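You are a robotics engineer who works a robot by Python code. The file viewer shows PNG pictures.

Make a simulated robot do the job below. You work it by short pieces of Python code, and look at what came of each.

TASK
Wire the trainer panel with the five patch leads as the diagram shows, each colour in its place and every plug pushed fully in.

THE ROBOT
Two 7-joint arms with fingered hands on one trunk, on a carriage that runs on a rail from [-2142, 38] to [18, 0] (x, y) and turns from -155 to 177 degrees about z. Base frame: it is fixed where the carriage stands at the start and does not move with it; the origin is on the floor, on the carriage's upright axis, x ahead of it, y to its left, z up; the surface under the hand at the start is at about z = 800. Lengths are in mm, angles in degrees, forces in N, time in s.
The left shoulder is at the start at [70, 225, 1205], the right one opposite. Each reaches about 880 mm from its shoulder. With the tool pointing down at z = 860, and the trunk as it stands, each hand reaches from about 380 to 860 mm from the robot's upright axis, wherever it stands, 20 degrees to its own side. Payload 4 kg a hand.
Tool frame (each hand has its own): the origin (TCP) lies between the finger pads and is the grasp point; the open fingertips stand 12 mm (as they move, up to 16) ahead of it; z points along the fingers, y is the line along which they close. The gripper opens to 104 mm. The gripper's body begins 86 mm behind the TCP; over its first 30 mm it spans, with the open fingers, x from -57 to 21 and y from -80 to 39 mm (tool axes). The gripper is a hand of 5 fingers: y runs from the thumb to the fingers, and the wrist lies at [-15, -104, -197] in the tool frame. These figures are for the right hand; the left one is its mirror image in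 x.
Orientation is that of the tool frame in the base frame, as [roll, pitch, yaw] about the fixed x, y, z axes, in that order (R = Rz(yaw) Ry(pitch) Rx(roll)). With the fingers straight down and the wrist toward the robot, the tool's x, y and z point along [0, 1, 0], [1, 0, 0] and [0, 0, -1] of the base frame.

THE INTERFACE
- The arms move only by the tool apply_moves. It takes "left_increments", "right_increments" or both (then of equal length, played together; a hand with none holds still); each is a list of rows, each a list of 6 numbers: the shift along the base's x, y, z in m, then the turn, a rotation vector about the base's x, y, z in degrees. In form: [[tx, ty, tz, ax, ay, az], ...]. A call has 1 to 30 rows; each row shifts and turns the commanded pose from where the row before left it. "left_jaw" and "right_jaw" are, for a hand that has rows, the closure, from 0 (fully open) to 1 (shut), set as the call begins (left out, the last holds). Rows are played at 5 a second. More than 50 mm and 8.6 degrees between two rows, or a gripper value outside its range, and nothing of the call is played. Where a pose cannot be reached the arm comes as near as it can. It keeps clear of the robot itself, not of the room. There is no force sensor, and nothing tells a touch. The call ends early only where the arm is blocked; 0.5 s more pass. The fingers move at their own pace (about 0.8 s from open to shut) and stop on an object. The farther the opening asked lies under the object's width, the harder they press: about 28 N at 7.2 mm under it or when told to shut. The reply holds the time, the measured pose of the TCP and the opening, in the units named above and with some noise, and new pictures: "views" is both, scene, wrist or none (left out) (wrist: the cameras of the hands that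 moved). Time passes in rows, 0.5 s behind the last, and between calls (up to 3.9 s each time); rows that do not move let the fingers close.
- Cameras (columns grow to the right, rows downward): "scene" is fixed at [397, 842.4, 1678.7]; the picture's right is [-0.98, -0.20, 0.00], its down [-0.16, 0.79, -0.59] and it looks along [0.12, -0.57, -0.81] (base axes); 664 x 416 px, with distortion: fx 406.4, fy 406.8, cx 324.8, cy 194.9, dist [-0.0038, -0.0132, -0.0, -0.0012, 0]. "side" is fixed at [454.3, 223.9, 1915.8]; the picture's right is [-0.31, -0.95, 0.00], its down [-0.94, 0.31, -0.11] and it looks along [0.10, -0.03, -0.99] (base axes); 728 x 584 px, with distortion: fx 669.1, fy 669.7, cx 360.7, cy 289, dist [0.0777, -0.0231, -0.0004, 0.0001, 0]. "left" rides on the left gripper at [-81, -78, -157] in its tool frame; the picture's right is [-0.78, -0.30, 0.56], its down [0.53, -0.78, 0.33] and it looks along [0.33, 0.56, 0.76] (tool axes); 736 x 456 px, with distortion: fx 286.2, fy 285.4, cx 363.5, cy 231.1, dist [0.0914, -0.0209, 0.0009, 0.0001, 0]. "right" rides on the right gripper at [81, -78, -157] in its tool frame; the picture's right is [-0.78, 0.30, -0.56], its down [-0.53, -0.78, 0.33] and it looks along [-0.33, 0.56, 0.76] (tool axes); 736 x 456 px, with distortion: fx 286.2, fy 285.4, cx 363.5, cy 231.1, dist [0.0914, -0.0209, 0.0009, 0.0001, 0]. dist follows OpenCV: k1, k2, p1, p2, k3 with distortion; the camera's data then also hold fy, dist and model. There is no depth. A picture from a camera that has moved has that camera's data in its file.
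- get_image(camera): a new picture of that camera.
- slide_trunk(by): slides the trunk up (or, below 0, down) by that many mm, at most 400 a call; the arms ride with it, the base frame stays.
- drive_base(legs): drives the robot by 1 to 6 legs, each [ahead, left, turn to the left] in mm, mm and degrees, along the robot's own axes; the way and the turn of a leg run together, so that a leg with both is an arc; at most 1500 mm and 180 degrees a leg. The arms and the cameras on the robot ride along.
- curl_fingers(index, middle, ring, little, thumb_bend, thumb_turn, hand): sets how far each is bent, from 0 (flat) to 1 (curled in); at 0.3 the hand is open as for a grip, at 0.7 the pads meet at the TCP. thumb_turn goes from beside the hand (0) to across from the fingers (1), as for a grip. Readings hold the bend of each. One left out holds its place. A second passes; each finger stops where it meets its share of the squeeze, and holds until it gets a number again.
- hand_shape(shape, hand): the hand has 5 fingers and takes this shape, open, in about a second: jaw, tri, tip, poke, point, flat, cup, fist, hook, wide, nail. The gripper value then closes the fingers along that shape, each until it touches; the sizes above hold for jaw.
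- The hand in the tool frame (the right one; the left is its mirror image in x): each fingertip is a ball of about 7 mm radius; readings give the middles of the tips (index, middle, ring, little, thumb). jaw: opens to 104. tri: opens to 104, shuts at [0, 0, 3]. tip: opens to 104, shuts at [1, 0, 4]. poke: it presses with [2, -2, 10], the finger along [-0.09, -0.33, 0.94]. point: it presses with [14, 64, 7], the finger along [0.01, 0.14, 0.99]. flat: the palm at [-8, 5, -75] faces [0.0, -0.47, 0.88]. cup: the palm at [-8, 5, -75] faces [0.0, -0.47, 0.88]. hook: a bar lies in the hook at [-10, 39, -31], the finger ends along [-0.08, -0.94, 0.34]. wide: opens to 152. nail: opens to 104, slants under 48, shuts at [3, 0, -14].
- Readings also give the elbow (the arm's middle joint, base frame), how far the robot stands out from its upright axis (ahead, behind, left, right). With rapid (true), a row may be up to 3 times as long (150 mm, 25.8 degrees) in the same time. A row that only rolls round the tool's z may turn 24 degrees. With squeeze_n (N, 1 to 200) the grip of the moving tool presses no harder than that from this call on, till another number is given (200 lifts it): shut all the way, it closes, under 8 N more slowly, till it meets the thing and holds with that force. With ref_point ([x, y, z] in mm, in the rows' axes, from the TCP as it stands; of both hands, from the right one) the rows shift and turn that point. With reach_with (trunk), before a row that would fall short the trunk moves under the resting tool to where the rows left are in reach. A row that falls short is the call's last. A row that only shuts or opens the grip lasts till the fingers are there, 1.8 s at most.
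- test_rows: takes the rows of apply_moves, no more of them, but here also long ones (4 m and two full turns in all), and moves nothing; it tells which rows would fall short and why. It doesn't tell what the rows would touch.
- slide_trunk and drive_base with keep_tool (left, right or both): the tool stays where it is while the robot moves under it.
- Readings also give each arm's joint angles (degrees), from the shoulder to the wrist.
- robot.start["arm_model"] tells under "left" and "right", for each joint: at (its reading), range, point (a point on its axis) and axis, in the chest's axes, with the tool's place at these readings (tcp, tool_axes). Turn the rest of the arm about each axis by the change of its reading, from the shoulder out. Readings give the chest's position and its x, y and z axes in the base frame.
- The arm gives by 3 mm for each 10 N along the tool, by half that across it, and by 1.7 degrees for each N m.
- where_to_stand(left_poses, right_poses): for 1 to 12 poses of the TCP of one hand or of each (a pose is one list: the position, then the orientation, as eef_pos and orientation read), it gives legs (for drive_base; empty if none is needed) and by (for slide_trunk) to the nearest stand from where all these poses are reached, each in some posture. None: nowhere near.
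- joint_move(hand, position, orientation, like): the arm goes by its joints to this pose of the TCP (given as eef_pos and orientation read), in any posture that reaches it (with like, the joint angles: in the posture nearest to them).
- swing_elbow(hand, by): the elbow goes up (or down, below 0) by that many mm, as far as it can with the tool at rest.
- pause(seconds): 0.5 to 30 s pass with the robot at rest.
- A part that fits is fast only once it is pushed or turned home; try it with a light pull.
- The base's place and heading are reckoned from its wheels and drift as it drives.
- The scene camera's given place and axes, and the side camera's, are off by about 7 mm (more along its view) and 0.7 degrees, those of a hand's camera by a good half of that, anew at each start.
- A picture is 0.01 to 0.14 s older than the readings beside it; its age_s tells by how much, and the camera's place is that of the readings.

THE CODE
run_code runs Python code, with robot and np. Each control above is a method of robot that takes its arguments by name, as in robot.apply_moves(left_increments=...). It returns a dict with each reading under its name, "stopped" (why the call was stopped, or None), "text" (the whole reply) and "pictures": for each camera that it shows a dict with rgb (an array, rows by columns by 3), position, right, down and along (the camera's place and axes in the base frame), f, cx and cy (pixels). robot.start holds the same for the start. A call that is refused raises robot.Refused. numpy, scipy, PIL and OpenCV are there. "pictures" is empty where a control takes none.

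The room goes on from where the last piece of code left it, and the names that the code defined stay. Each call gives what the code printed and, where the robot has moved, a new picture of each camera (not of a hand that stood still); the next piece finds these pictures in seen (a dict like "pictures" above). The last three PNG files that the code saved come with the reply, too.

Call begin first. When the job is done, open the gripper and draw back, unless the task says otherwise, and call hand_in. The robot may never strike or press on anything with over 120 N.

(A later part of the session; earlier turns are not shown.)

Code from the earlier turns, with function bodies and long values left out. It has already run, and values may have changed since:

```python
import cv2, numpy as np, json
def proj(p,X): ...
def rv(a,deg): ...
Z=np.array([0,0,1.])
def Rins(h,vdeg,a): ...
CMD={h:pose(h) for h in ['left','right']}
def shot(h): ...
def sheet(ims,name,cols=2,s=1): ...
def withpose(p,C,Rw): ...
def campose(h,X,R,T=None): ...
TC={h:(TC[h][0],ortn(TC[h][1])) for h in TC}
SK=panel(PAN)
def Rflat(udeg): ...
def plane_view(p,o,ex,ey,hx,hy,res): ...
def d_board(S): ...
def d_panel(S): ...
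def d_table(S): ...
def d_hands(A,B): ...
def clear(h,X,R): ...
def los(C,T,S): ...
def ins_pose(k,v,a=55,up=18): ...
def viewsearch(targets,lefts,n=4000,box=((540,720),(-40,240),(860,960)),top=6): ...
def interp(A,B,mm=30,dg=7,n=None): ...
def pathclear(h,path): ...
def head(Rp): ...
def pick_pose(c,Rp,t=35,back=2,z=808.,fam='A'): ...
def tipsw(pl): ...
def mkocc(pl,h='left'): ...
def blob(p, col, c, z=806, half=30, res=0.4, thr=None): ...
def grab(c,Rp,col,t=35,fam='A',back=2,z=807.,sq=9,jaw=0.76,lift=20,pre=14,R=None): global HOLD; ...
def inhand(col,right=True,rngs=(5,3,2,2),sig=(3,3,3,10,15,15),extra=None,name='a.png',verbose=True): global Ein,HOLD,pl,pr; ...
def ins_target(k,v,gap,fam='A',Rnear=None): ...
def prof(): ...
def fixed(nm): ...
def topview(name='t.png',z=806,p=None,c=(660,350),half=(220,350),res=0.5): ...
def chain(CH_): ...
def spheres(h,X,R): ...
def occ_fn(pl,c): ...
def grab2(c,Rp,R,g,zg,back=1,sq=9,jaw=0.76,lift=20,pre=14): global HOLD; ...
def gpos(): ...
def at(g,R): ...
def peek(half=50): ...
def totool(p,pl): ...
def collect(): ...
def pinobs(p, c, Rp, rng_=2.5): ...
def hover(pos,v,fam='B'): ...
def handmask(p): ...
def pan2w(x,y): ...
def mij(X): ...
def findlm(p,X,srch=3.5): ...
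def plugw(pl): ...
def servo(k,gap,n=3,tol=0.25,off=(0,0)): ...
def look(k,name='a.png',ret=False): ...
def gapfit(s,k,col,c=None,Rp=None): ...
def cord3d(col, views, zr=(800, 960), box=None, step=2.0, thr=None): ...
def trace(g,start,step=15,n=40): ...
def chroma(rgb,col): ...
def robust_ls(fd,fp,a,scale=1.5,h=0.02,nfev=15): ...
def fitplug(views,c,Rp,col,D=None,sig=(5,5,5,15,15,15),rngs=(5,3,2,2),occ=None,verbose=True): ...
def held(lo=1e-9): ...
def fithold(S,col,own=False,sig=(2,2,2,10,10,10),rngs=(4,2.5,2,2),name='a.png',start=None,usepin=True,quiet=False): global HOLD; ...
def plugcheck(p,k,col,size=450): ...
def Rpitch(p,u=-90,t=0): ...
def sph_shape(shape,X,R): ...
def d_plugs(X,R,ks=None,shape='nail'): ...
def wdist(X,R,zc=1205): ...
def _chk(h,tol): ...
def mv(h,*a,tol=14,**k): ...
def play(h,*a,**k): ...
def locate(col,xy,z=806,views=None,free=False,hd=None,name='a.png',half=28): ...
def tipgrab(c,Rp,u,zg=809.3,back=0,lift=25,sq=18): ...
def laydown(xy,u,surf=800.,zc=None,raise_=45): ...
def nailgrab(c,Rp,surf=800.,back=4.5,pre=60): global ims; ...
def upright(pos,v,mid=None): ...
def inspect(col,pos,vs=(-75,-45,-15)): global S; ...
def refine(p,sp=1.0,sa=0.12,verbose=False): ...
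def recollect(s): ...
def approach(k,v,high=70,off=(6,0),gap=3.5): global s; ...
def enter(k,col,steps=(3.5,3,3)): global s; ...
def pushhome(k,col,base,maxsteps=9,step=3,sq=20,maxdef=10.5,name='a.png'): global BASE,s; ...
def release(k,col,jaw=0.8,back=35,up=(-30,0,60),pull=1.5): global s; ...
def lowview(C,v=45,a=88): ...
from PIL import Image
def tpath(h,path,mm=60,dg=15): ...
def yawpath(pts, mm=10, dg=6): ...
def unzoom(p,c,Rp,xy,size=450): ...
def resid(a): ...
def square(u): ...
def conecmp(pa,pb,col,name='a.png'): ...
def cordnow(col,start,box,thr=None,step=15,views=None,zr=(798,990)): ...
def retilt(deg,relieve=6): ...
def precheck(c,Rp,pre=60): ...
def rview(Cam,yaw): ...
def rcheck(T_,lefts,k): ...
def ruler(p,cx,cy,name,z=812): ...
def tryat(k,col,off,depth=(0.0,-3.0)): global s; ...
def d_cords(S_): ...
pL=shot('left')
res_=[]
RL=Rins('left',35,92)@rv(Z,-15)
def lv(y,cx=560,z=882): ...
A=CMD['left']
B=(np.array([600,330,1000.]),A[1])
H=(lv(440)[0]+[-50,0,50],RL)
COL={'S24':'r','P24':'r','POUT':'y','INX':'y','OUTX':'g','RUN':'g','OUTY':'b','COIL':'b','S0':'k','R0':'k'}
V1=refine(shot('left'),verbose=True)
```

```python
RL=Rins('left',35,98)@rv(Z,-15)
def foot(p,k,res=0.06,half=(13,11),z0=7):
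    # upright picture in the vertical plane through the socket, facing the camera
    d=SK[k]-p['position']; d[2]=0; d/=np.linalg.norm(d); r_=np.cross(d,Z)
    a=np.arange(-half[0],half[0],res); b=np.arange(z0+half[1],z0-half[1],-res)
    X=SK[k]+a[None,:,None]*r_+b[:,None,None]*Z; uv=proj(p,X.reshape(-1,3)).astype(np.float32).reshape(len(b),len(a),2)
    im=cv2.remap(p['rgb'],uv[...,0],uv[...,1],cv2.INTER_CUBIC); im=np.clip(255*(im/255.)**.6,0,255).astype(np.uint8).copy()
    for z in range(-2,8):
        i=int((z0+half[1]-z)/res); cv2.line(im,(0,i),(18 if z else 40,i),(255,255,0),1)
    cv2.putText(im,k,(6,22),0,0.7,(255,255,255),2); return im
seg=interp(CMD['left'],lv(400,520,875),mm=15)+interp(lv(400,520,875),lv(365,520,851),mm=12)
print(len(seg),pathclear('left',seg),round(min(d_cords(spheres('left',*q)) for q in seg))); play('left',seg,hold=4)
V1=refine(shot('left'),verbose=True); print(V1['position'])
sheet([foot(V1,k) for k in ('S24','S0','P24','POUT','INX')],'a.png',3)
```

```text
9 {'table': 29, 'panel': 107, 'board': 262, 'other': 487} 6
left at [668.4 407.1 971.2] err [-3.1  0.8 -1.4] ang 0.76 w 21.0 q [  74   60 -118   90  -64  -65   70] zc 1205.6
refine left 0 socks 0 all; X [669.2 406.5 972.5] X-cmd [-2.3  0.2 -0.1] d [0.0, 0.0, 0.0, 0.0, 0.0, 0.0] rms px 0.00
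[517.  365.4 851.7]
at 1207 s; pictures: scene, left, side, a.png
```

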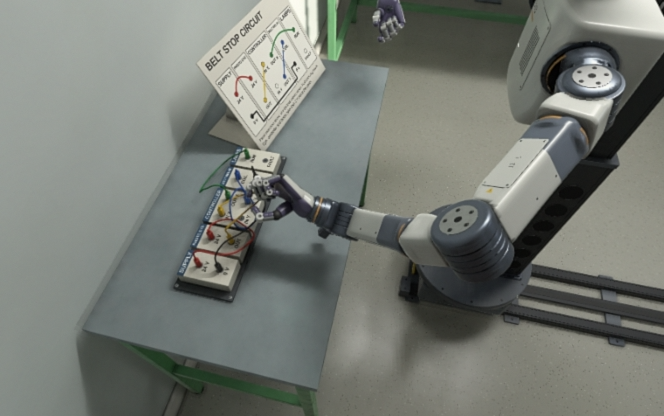

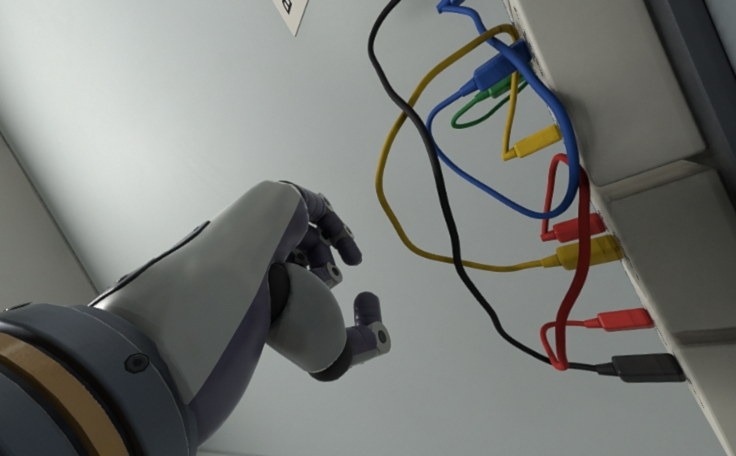

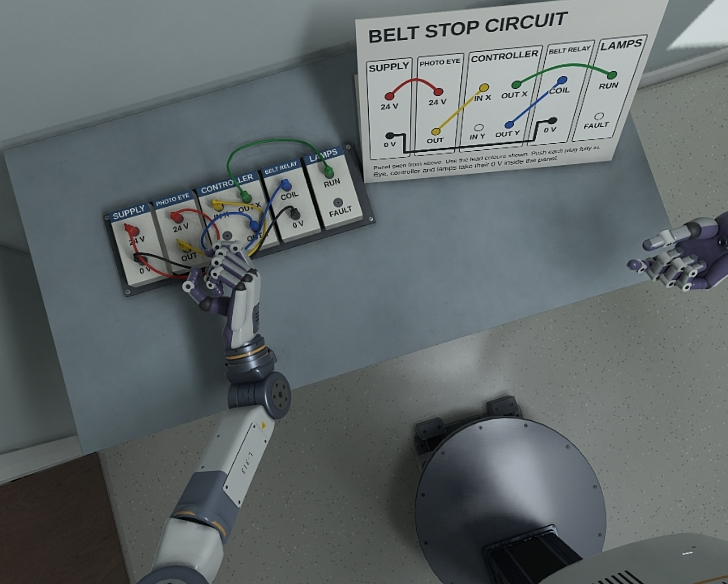

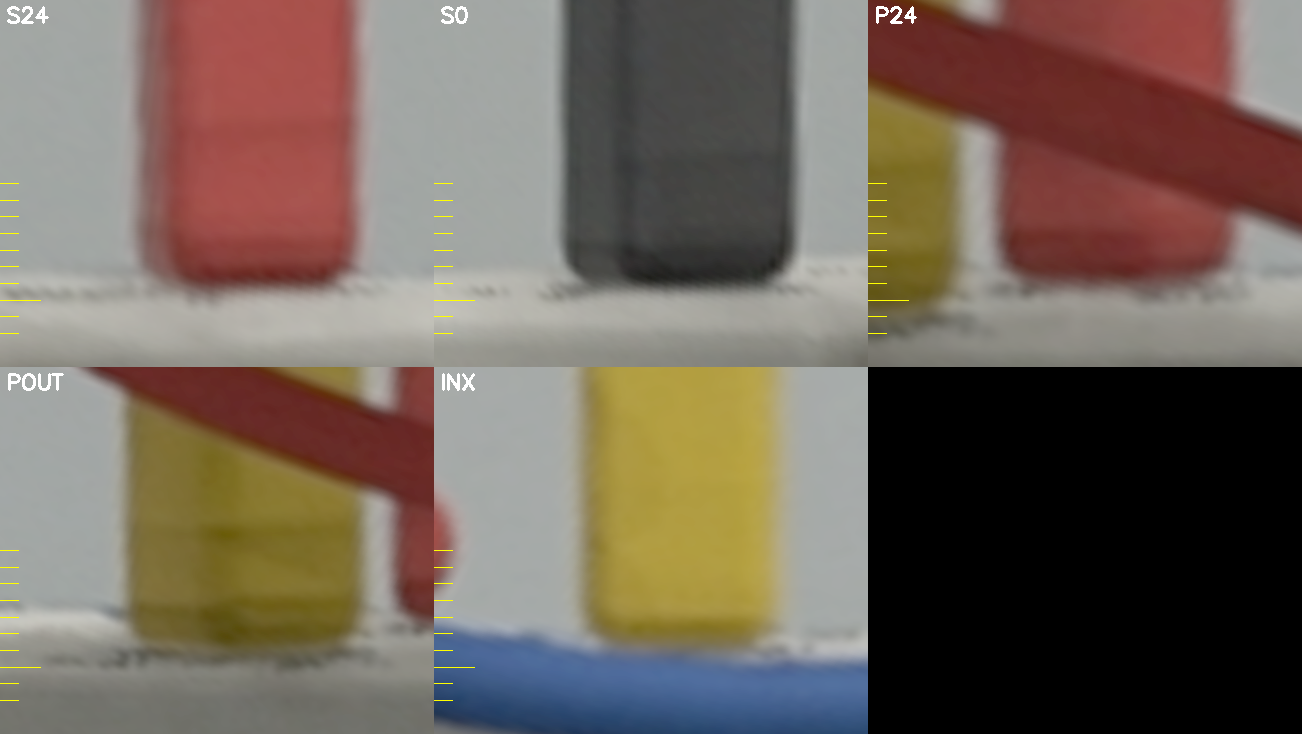

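```python
VV=[]
for y in (250,170):
    seg=interp(CMD['left'],lv(y,515,853),mm=18); cl=pathclear('left',seg); print(len(seg),cl,round(min(d_cords(spheres('left',*q)) for q in seg)))
    if min(cl.values())<20: break
    play('left',seg,hold=4); VV.append(refine(shot('left')))
sheet([foot(VV[0],k) for k in ('OUTY','OUTX','INX')]+[foot(VV[-1],k) for k in ('R0','COIL','RUN')],'a.png',3)
Image.fromarray(VV[0]['rgb']).save('b.png')
```

```text
7 {'table': 30, 'panel': 112, 'board': 180, 'other': 374} 6
left at [666.2 293.6 973.7] err [-0.3  2.3 -0.9] ang 0.76 w 21.0 q [  73   50 -116   98  -54  -73   54] zc 1203.3
5 {'table': 31, 'panel': 114, 'board': 145, 'other': 296} 10
left at [664.  212.  973.4] err [-2.5  0.7 -1.2] ang 0.76 w 21.0 q [  71   40 -113   98  -49  -78   45] zc 1203.2
at 1211 s; pictures: scene, left, side, a.png, b.png
```

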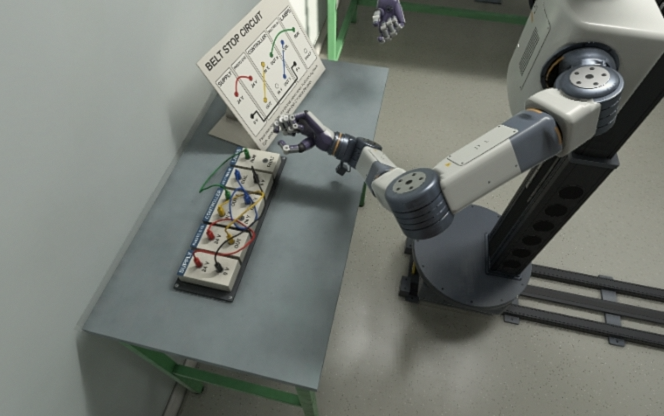

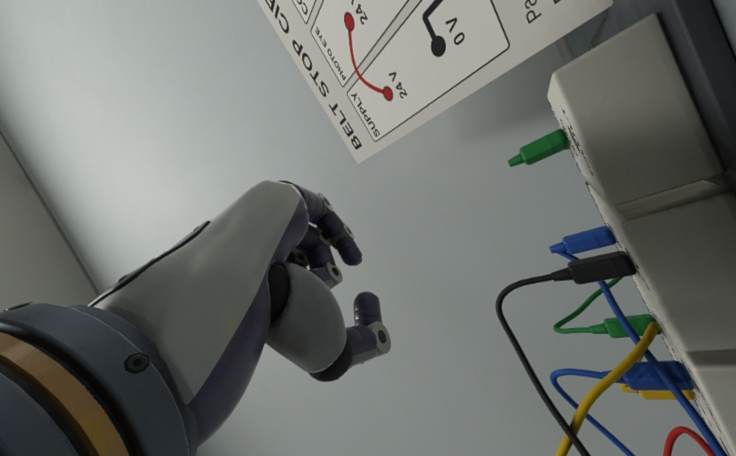

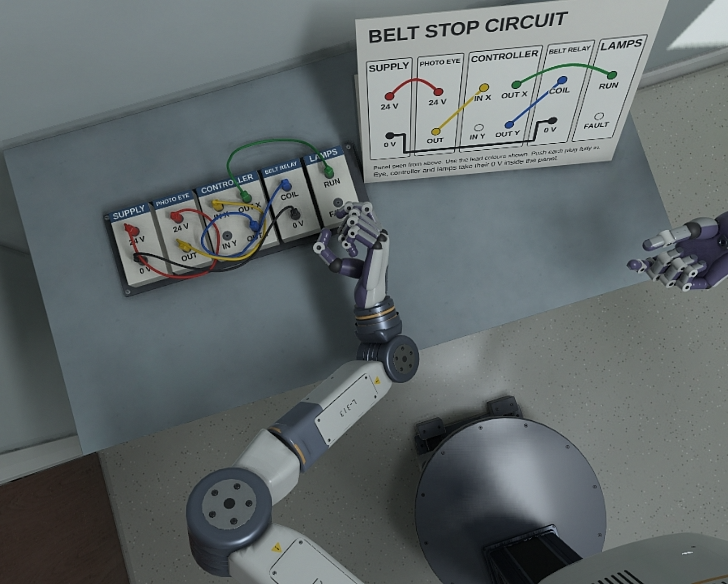

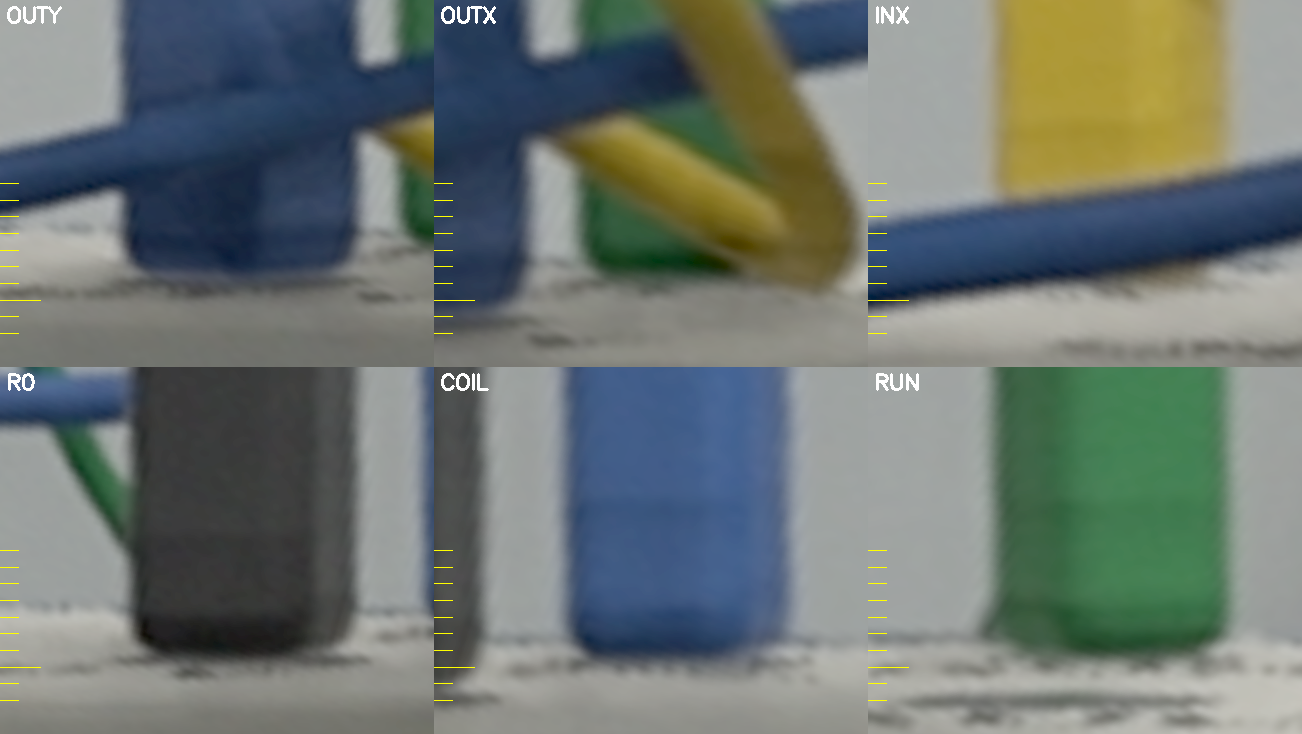

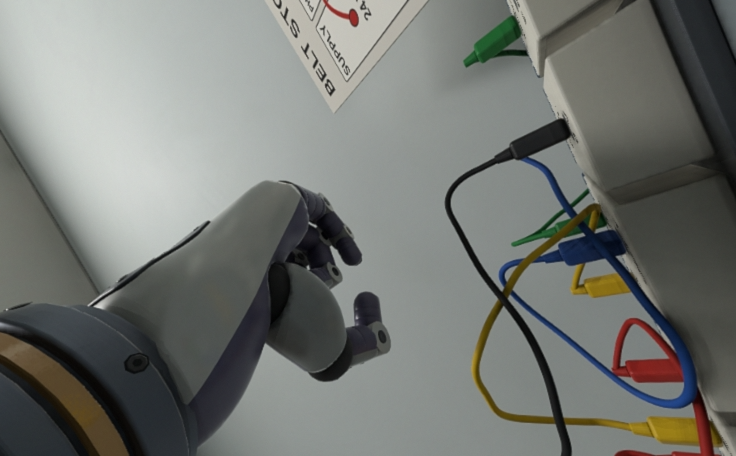

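```python
X0,R0=CMD['left']
p1=(X0+np.array([-40,30,90.]),R0)
p2=(np.array([520,330,1090.]),R0)
path=interp(CMD['left'],p1)+interp(p1,p2)
print(pathclear('left',path))
print(clear('left',*CMD['left']))
print(tpath('left',[p1,p2]))
```

```text
{'table': 54, 'panel': 139, 'board': 167, 'other': 299}
{'table': 31, 'panel': 114, 'board': 145, 'other': 296}
(5, 'every row is in reach\nleft fingertips at the last pose, as now bent (base frame): [[516.0, 309.0, 1090.0], [475.0, 310.0, 1091.0], [462.0, 310.0, 1104.0], [453.0, 310.0, 1113.0], [497.0, 338.0, 1081.0]]')
at 1211 s; pictures: scene, side
```

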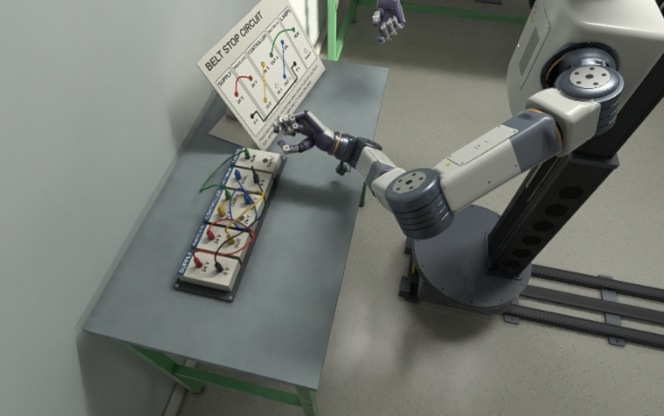

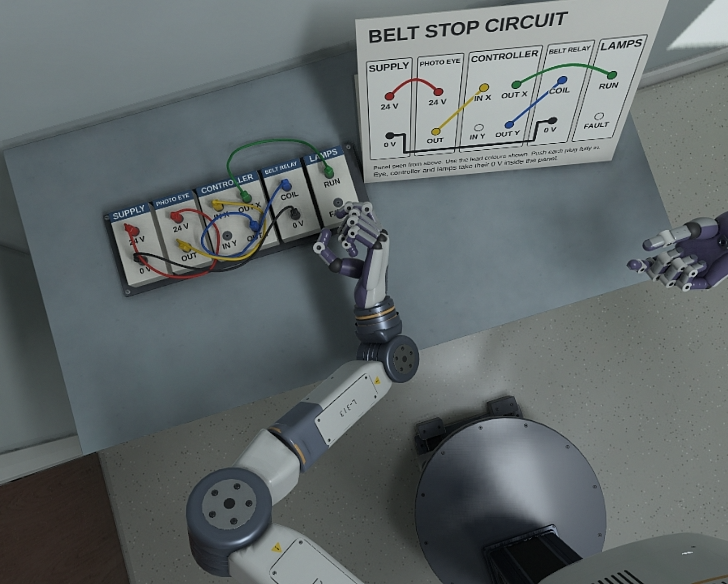

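```python
play('left',path)
mv('left',jaw=0.0,hold=5)
mv('right',jaw=0.0,hold=5)
r=robot.pause(seconds=3)
print(r['text'][:900])
from PIL import Image
im=robot.get_image(camera='side')['pictures']['side']['rgb']
Image.fromarray(im[120:310,90:380]).resize((1160,760),Image.LANCZOS).save('final_panel.png')
Image.fromarray(im[10:195,345:670]).resize((1137,647),Image.LANCZOS).save('final_diagram.png')
```

```text
left at [ 518.9  332.4 1089.4] err [-1.1  2.4 -0.6] ang 0.76 w 21.0 q [  83   80 -119  135  -56  -70   40] zc 1203.3
left at [ 518.4  332.5 1089.5] err [-1.6  2.5 -0.5] ang 0.76 w 99.6 q [  83   80 -119  135  -56  -70   40] el [ 145  557 1186] zc 1203.3
right at [ 470.4 -169.  1039.5] err [ 0.4  1.  -0.5] ang 0.12 w 102.1 q [ 57  68 -69 100 -30  67 -64] el [ 193 -536 1134] zc 1203.3
clock: 1220.5
left_eef_pos: [518.4, 332.5, 1089.5]
left_orientation: [63.3, -72.9, 150.2]
left_width: 99.6
left_shape: nail
left_bend: [0.3, 0.93, 0.95, 0.96, 0.18, 0.98]
left_fingertips: [[-0.3, 58.2, 2.7], [8.9, -3.7, -46.5], [25.1, -6.9, -56.1], [36.1, -9.2, -61.9], [-0.3, -58.7, 2.1]]
left_joint angles: [82.8, 79.6, -118.7, 135.3, -55.7, -69.9, 40.2]
left_elbow: [144.7, 557.2, 1186.0]
right_eef_pos: [470.4, -169.0, 1039.5]
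right_orientation: [-73.3, 25.6, -0.1]
right_width: 102.1
right_shape: tip
right_bend: [0.31, 0.93, 0.95, 0.96, 0.33, 0.97]
right_fingertips: [[0.3, 57.3, 2.9], [-9.1, -3.8, -47.3], [-24.5, -5.9, -54.9], [-36.9, -8.2, -63.0], [-0.2, -59.1, 1.9]]
right_joint angles: [57.2, 68.3, -69.3, 100.5, -30.0, 66.7, -63.8]
right_elbow: [193.3, -535.7, 1133.9]
trunk travel left (down, up): [-700.0, 240.0]
robot x, y, heading: [1.4, -0.8, -0.3]
stands out: [560.0, 2364.0, 627.0,
at 1221 s; pictures: scene, right, left, side, final_panel.png, final_diagram.png
```

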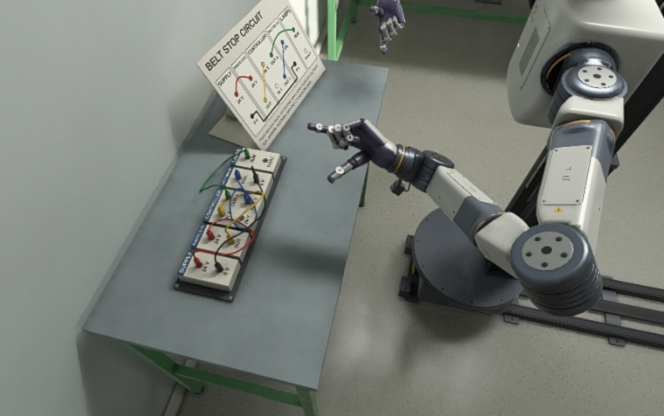

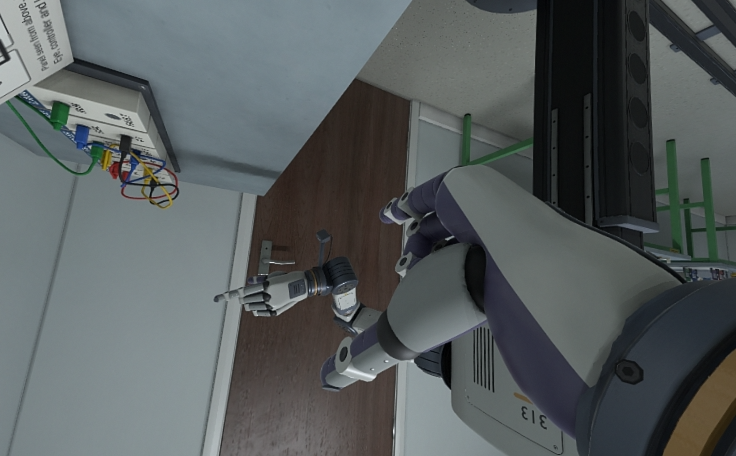

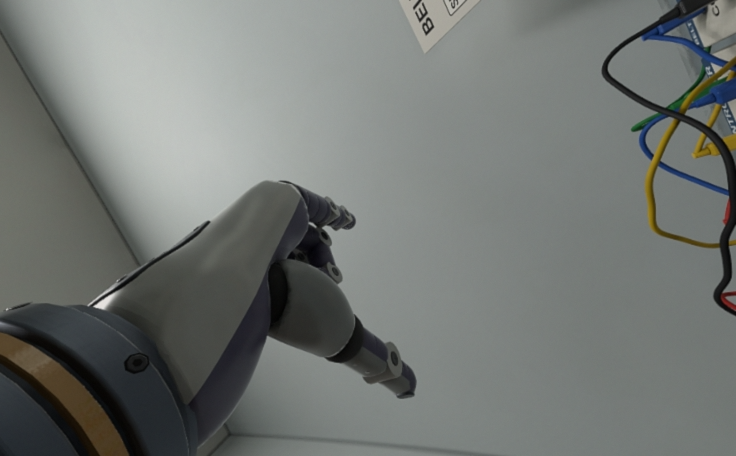

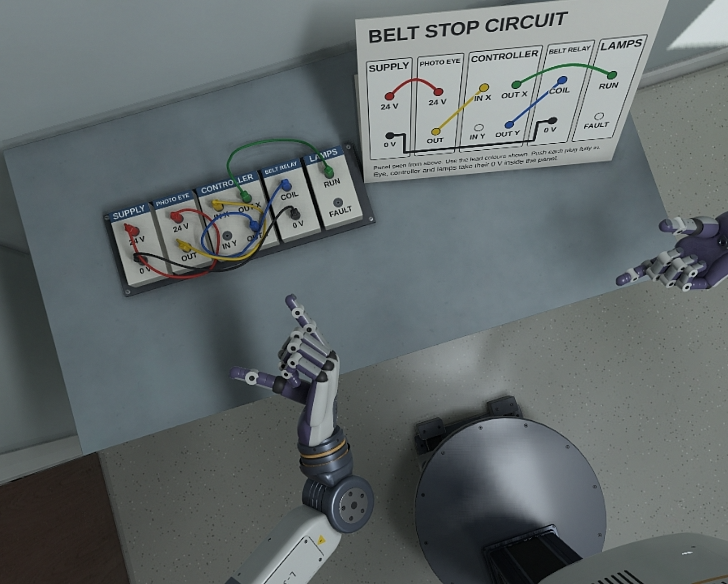

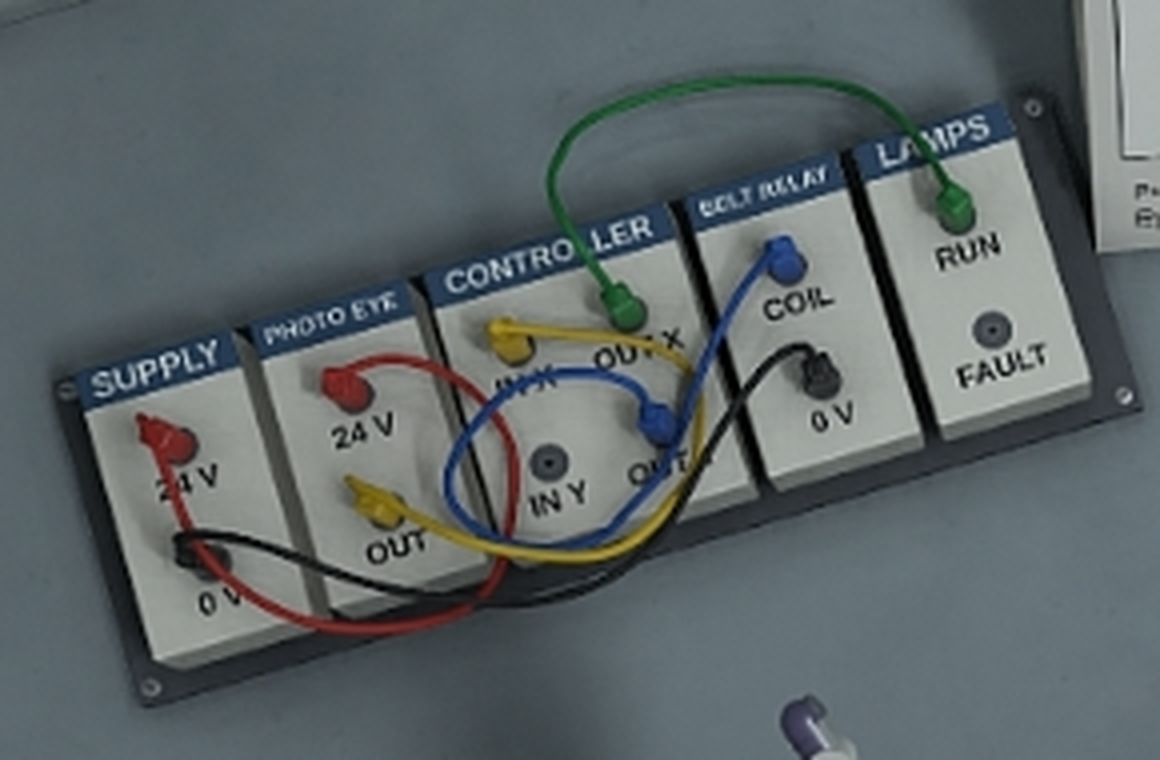

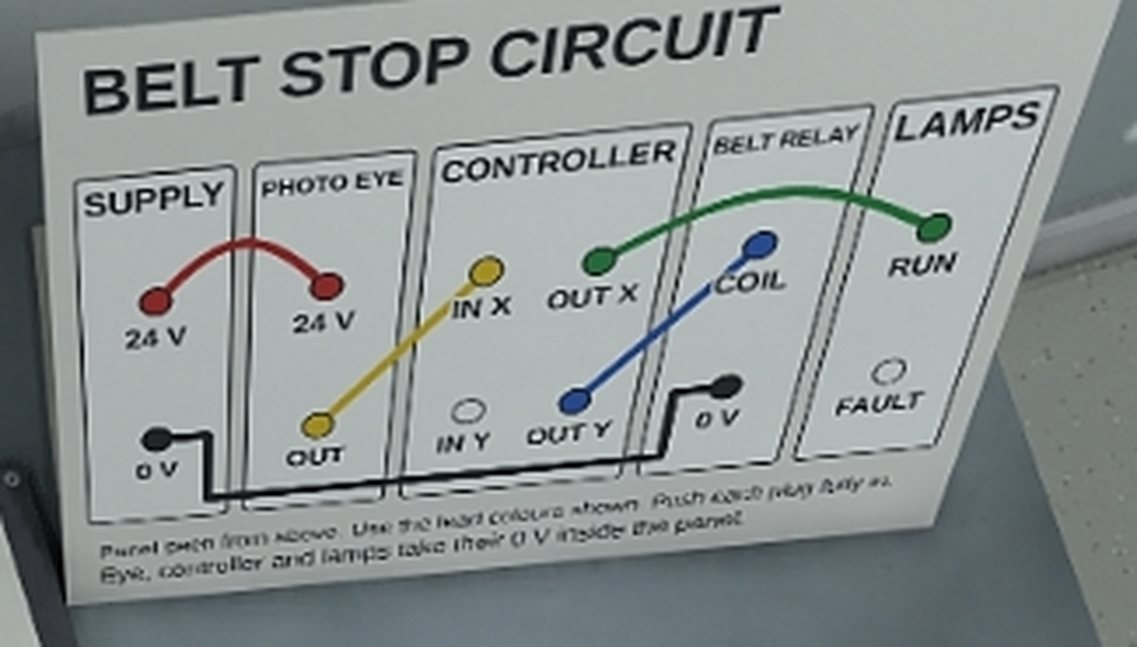

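Request:
hand_in()

```text
Handed in.
```

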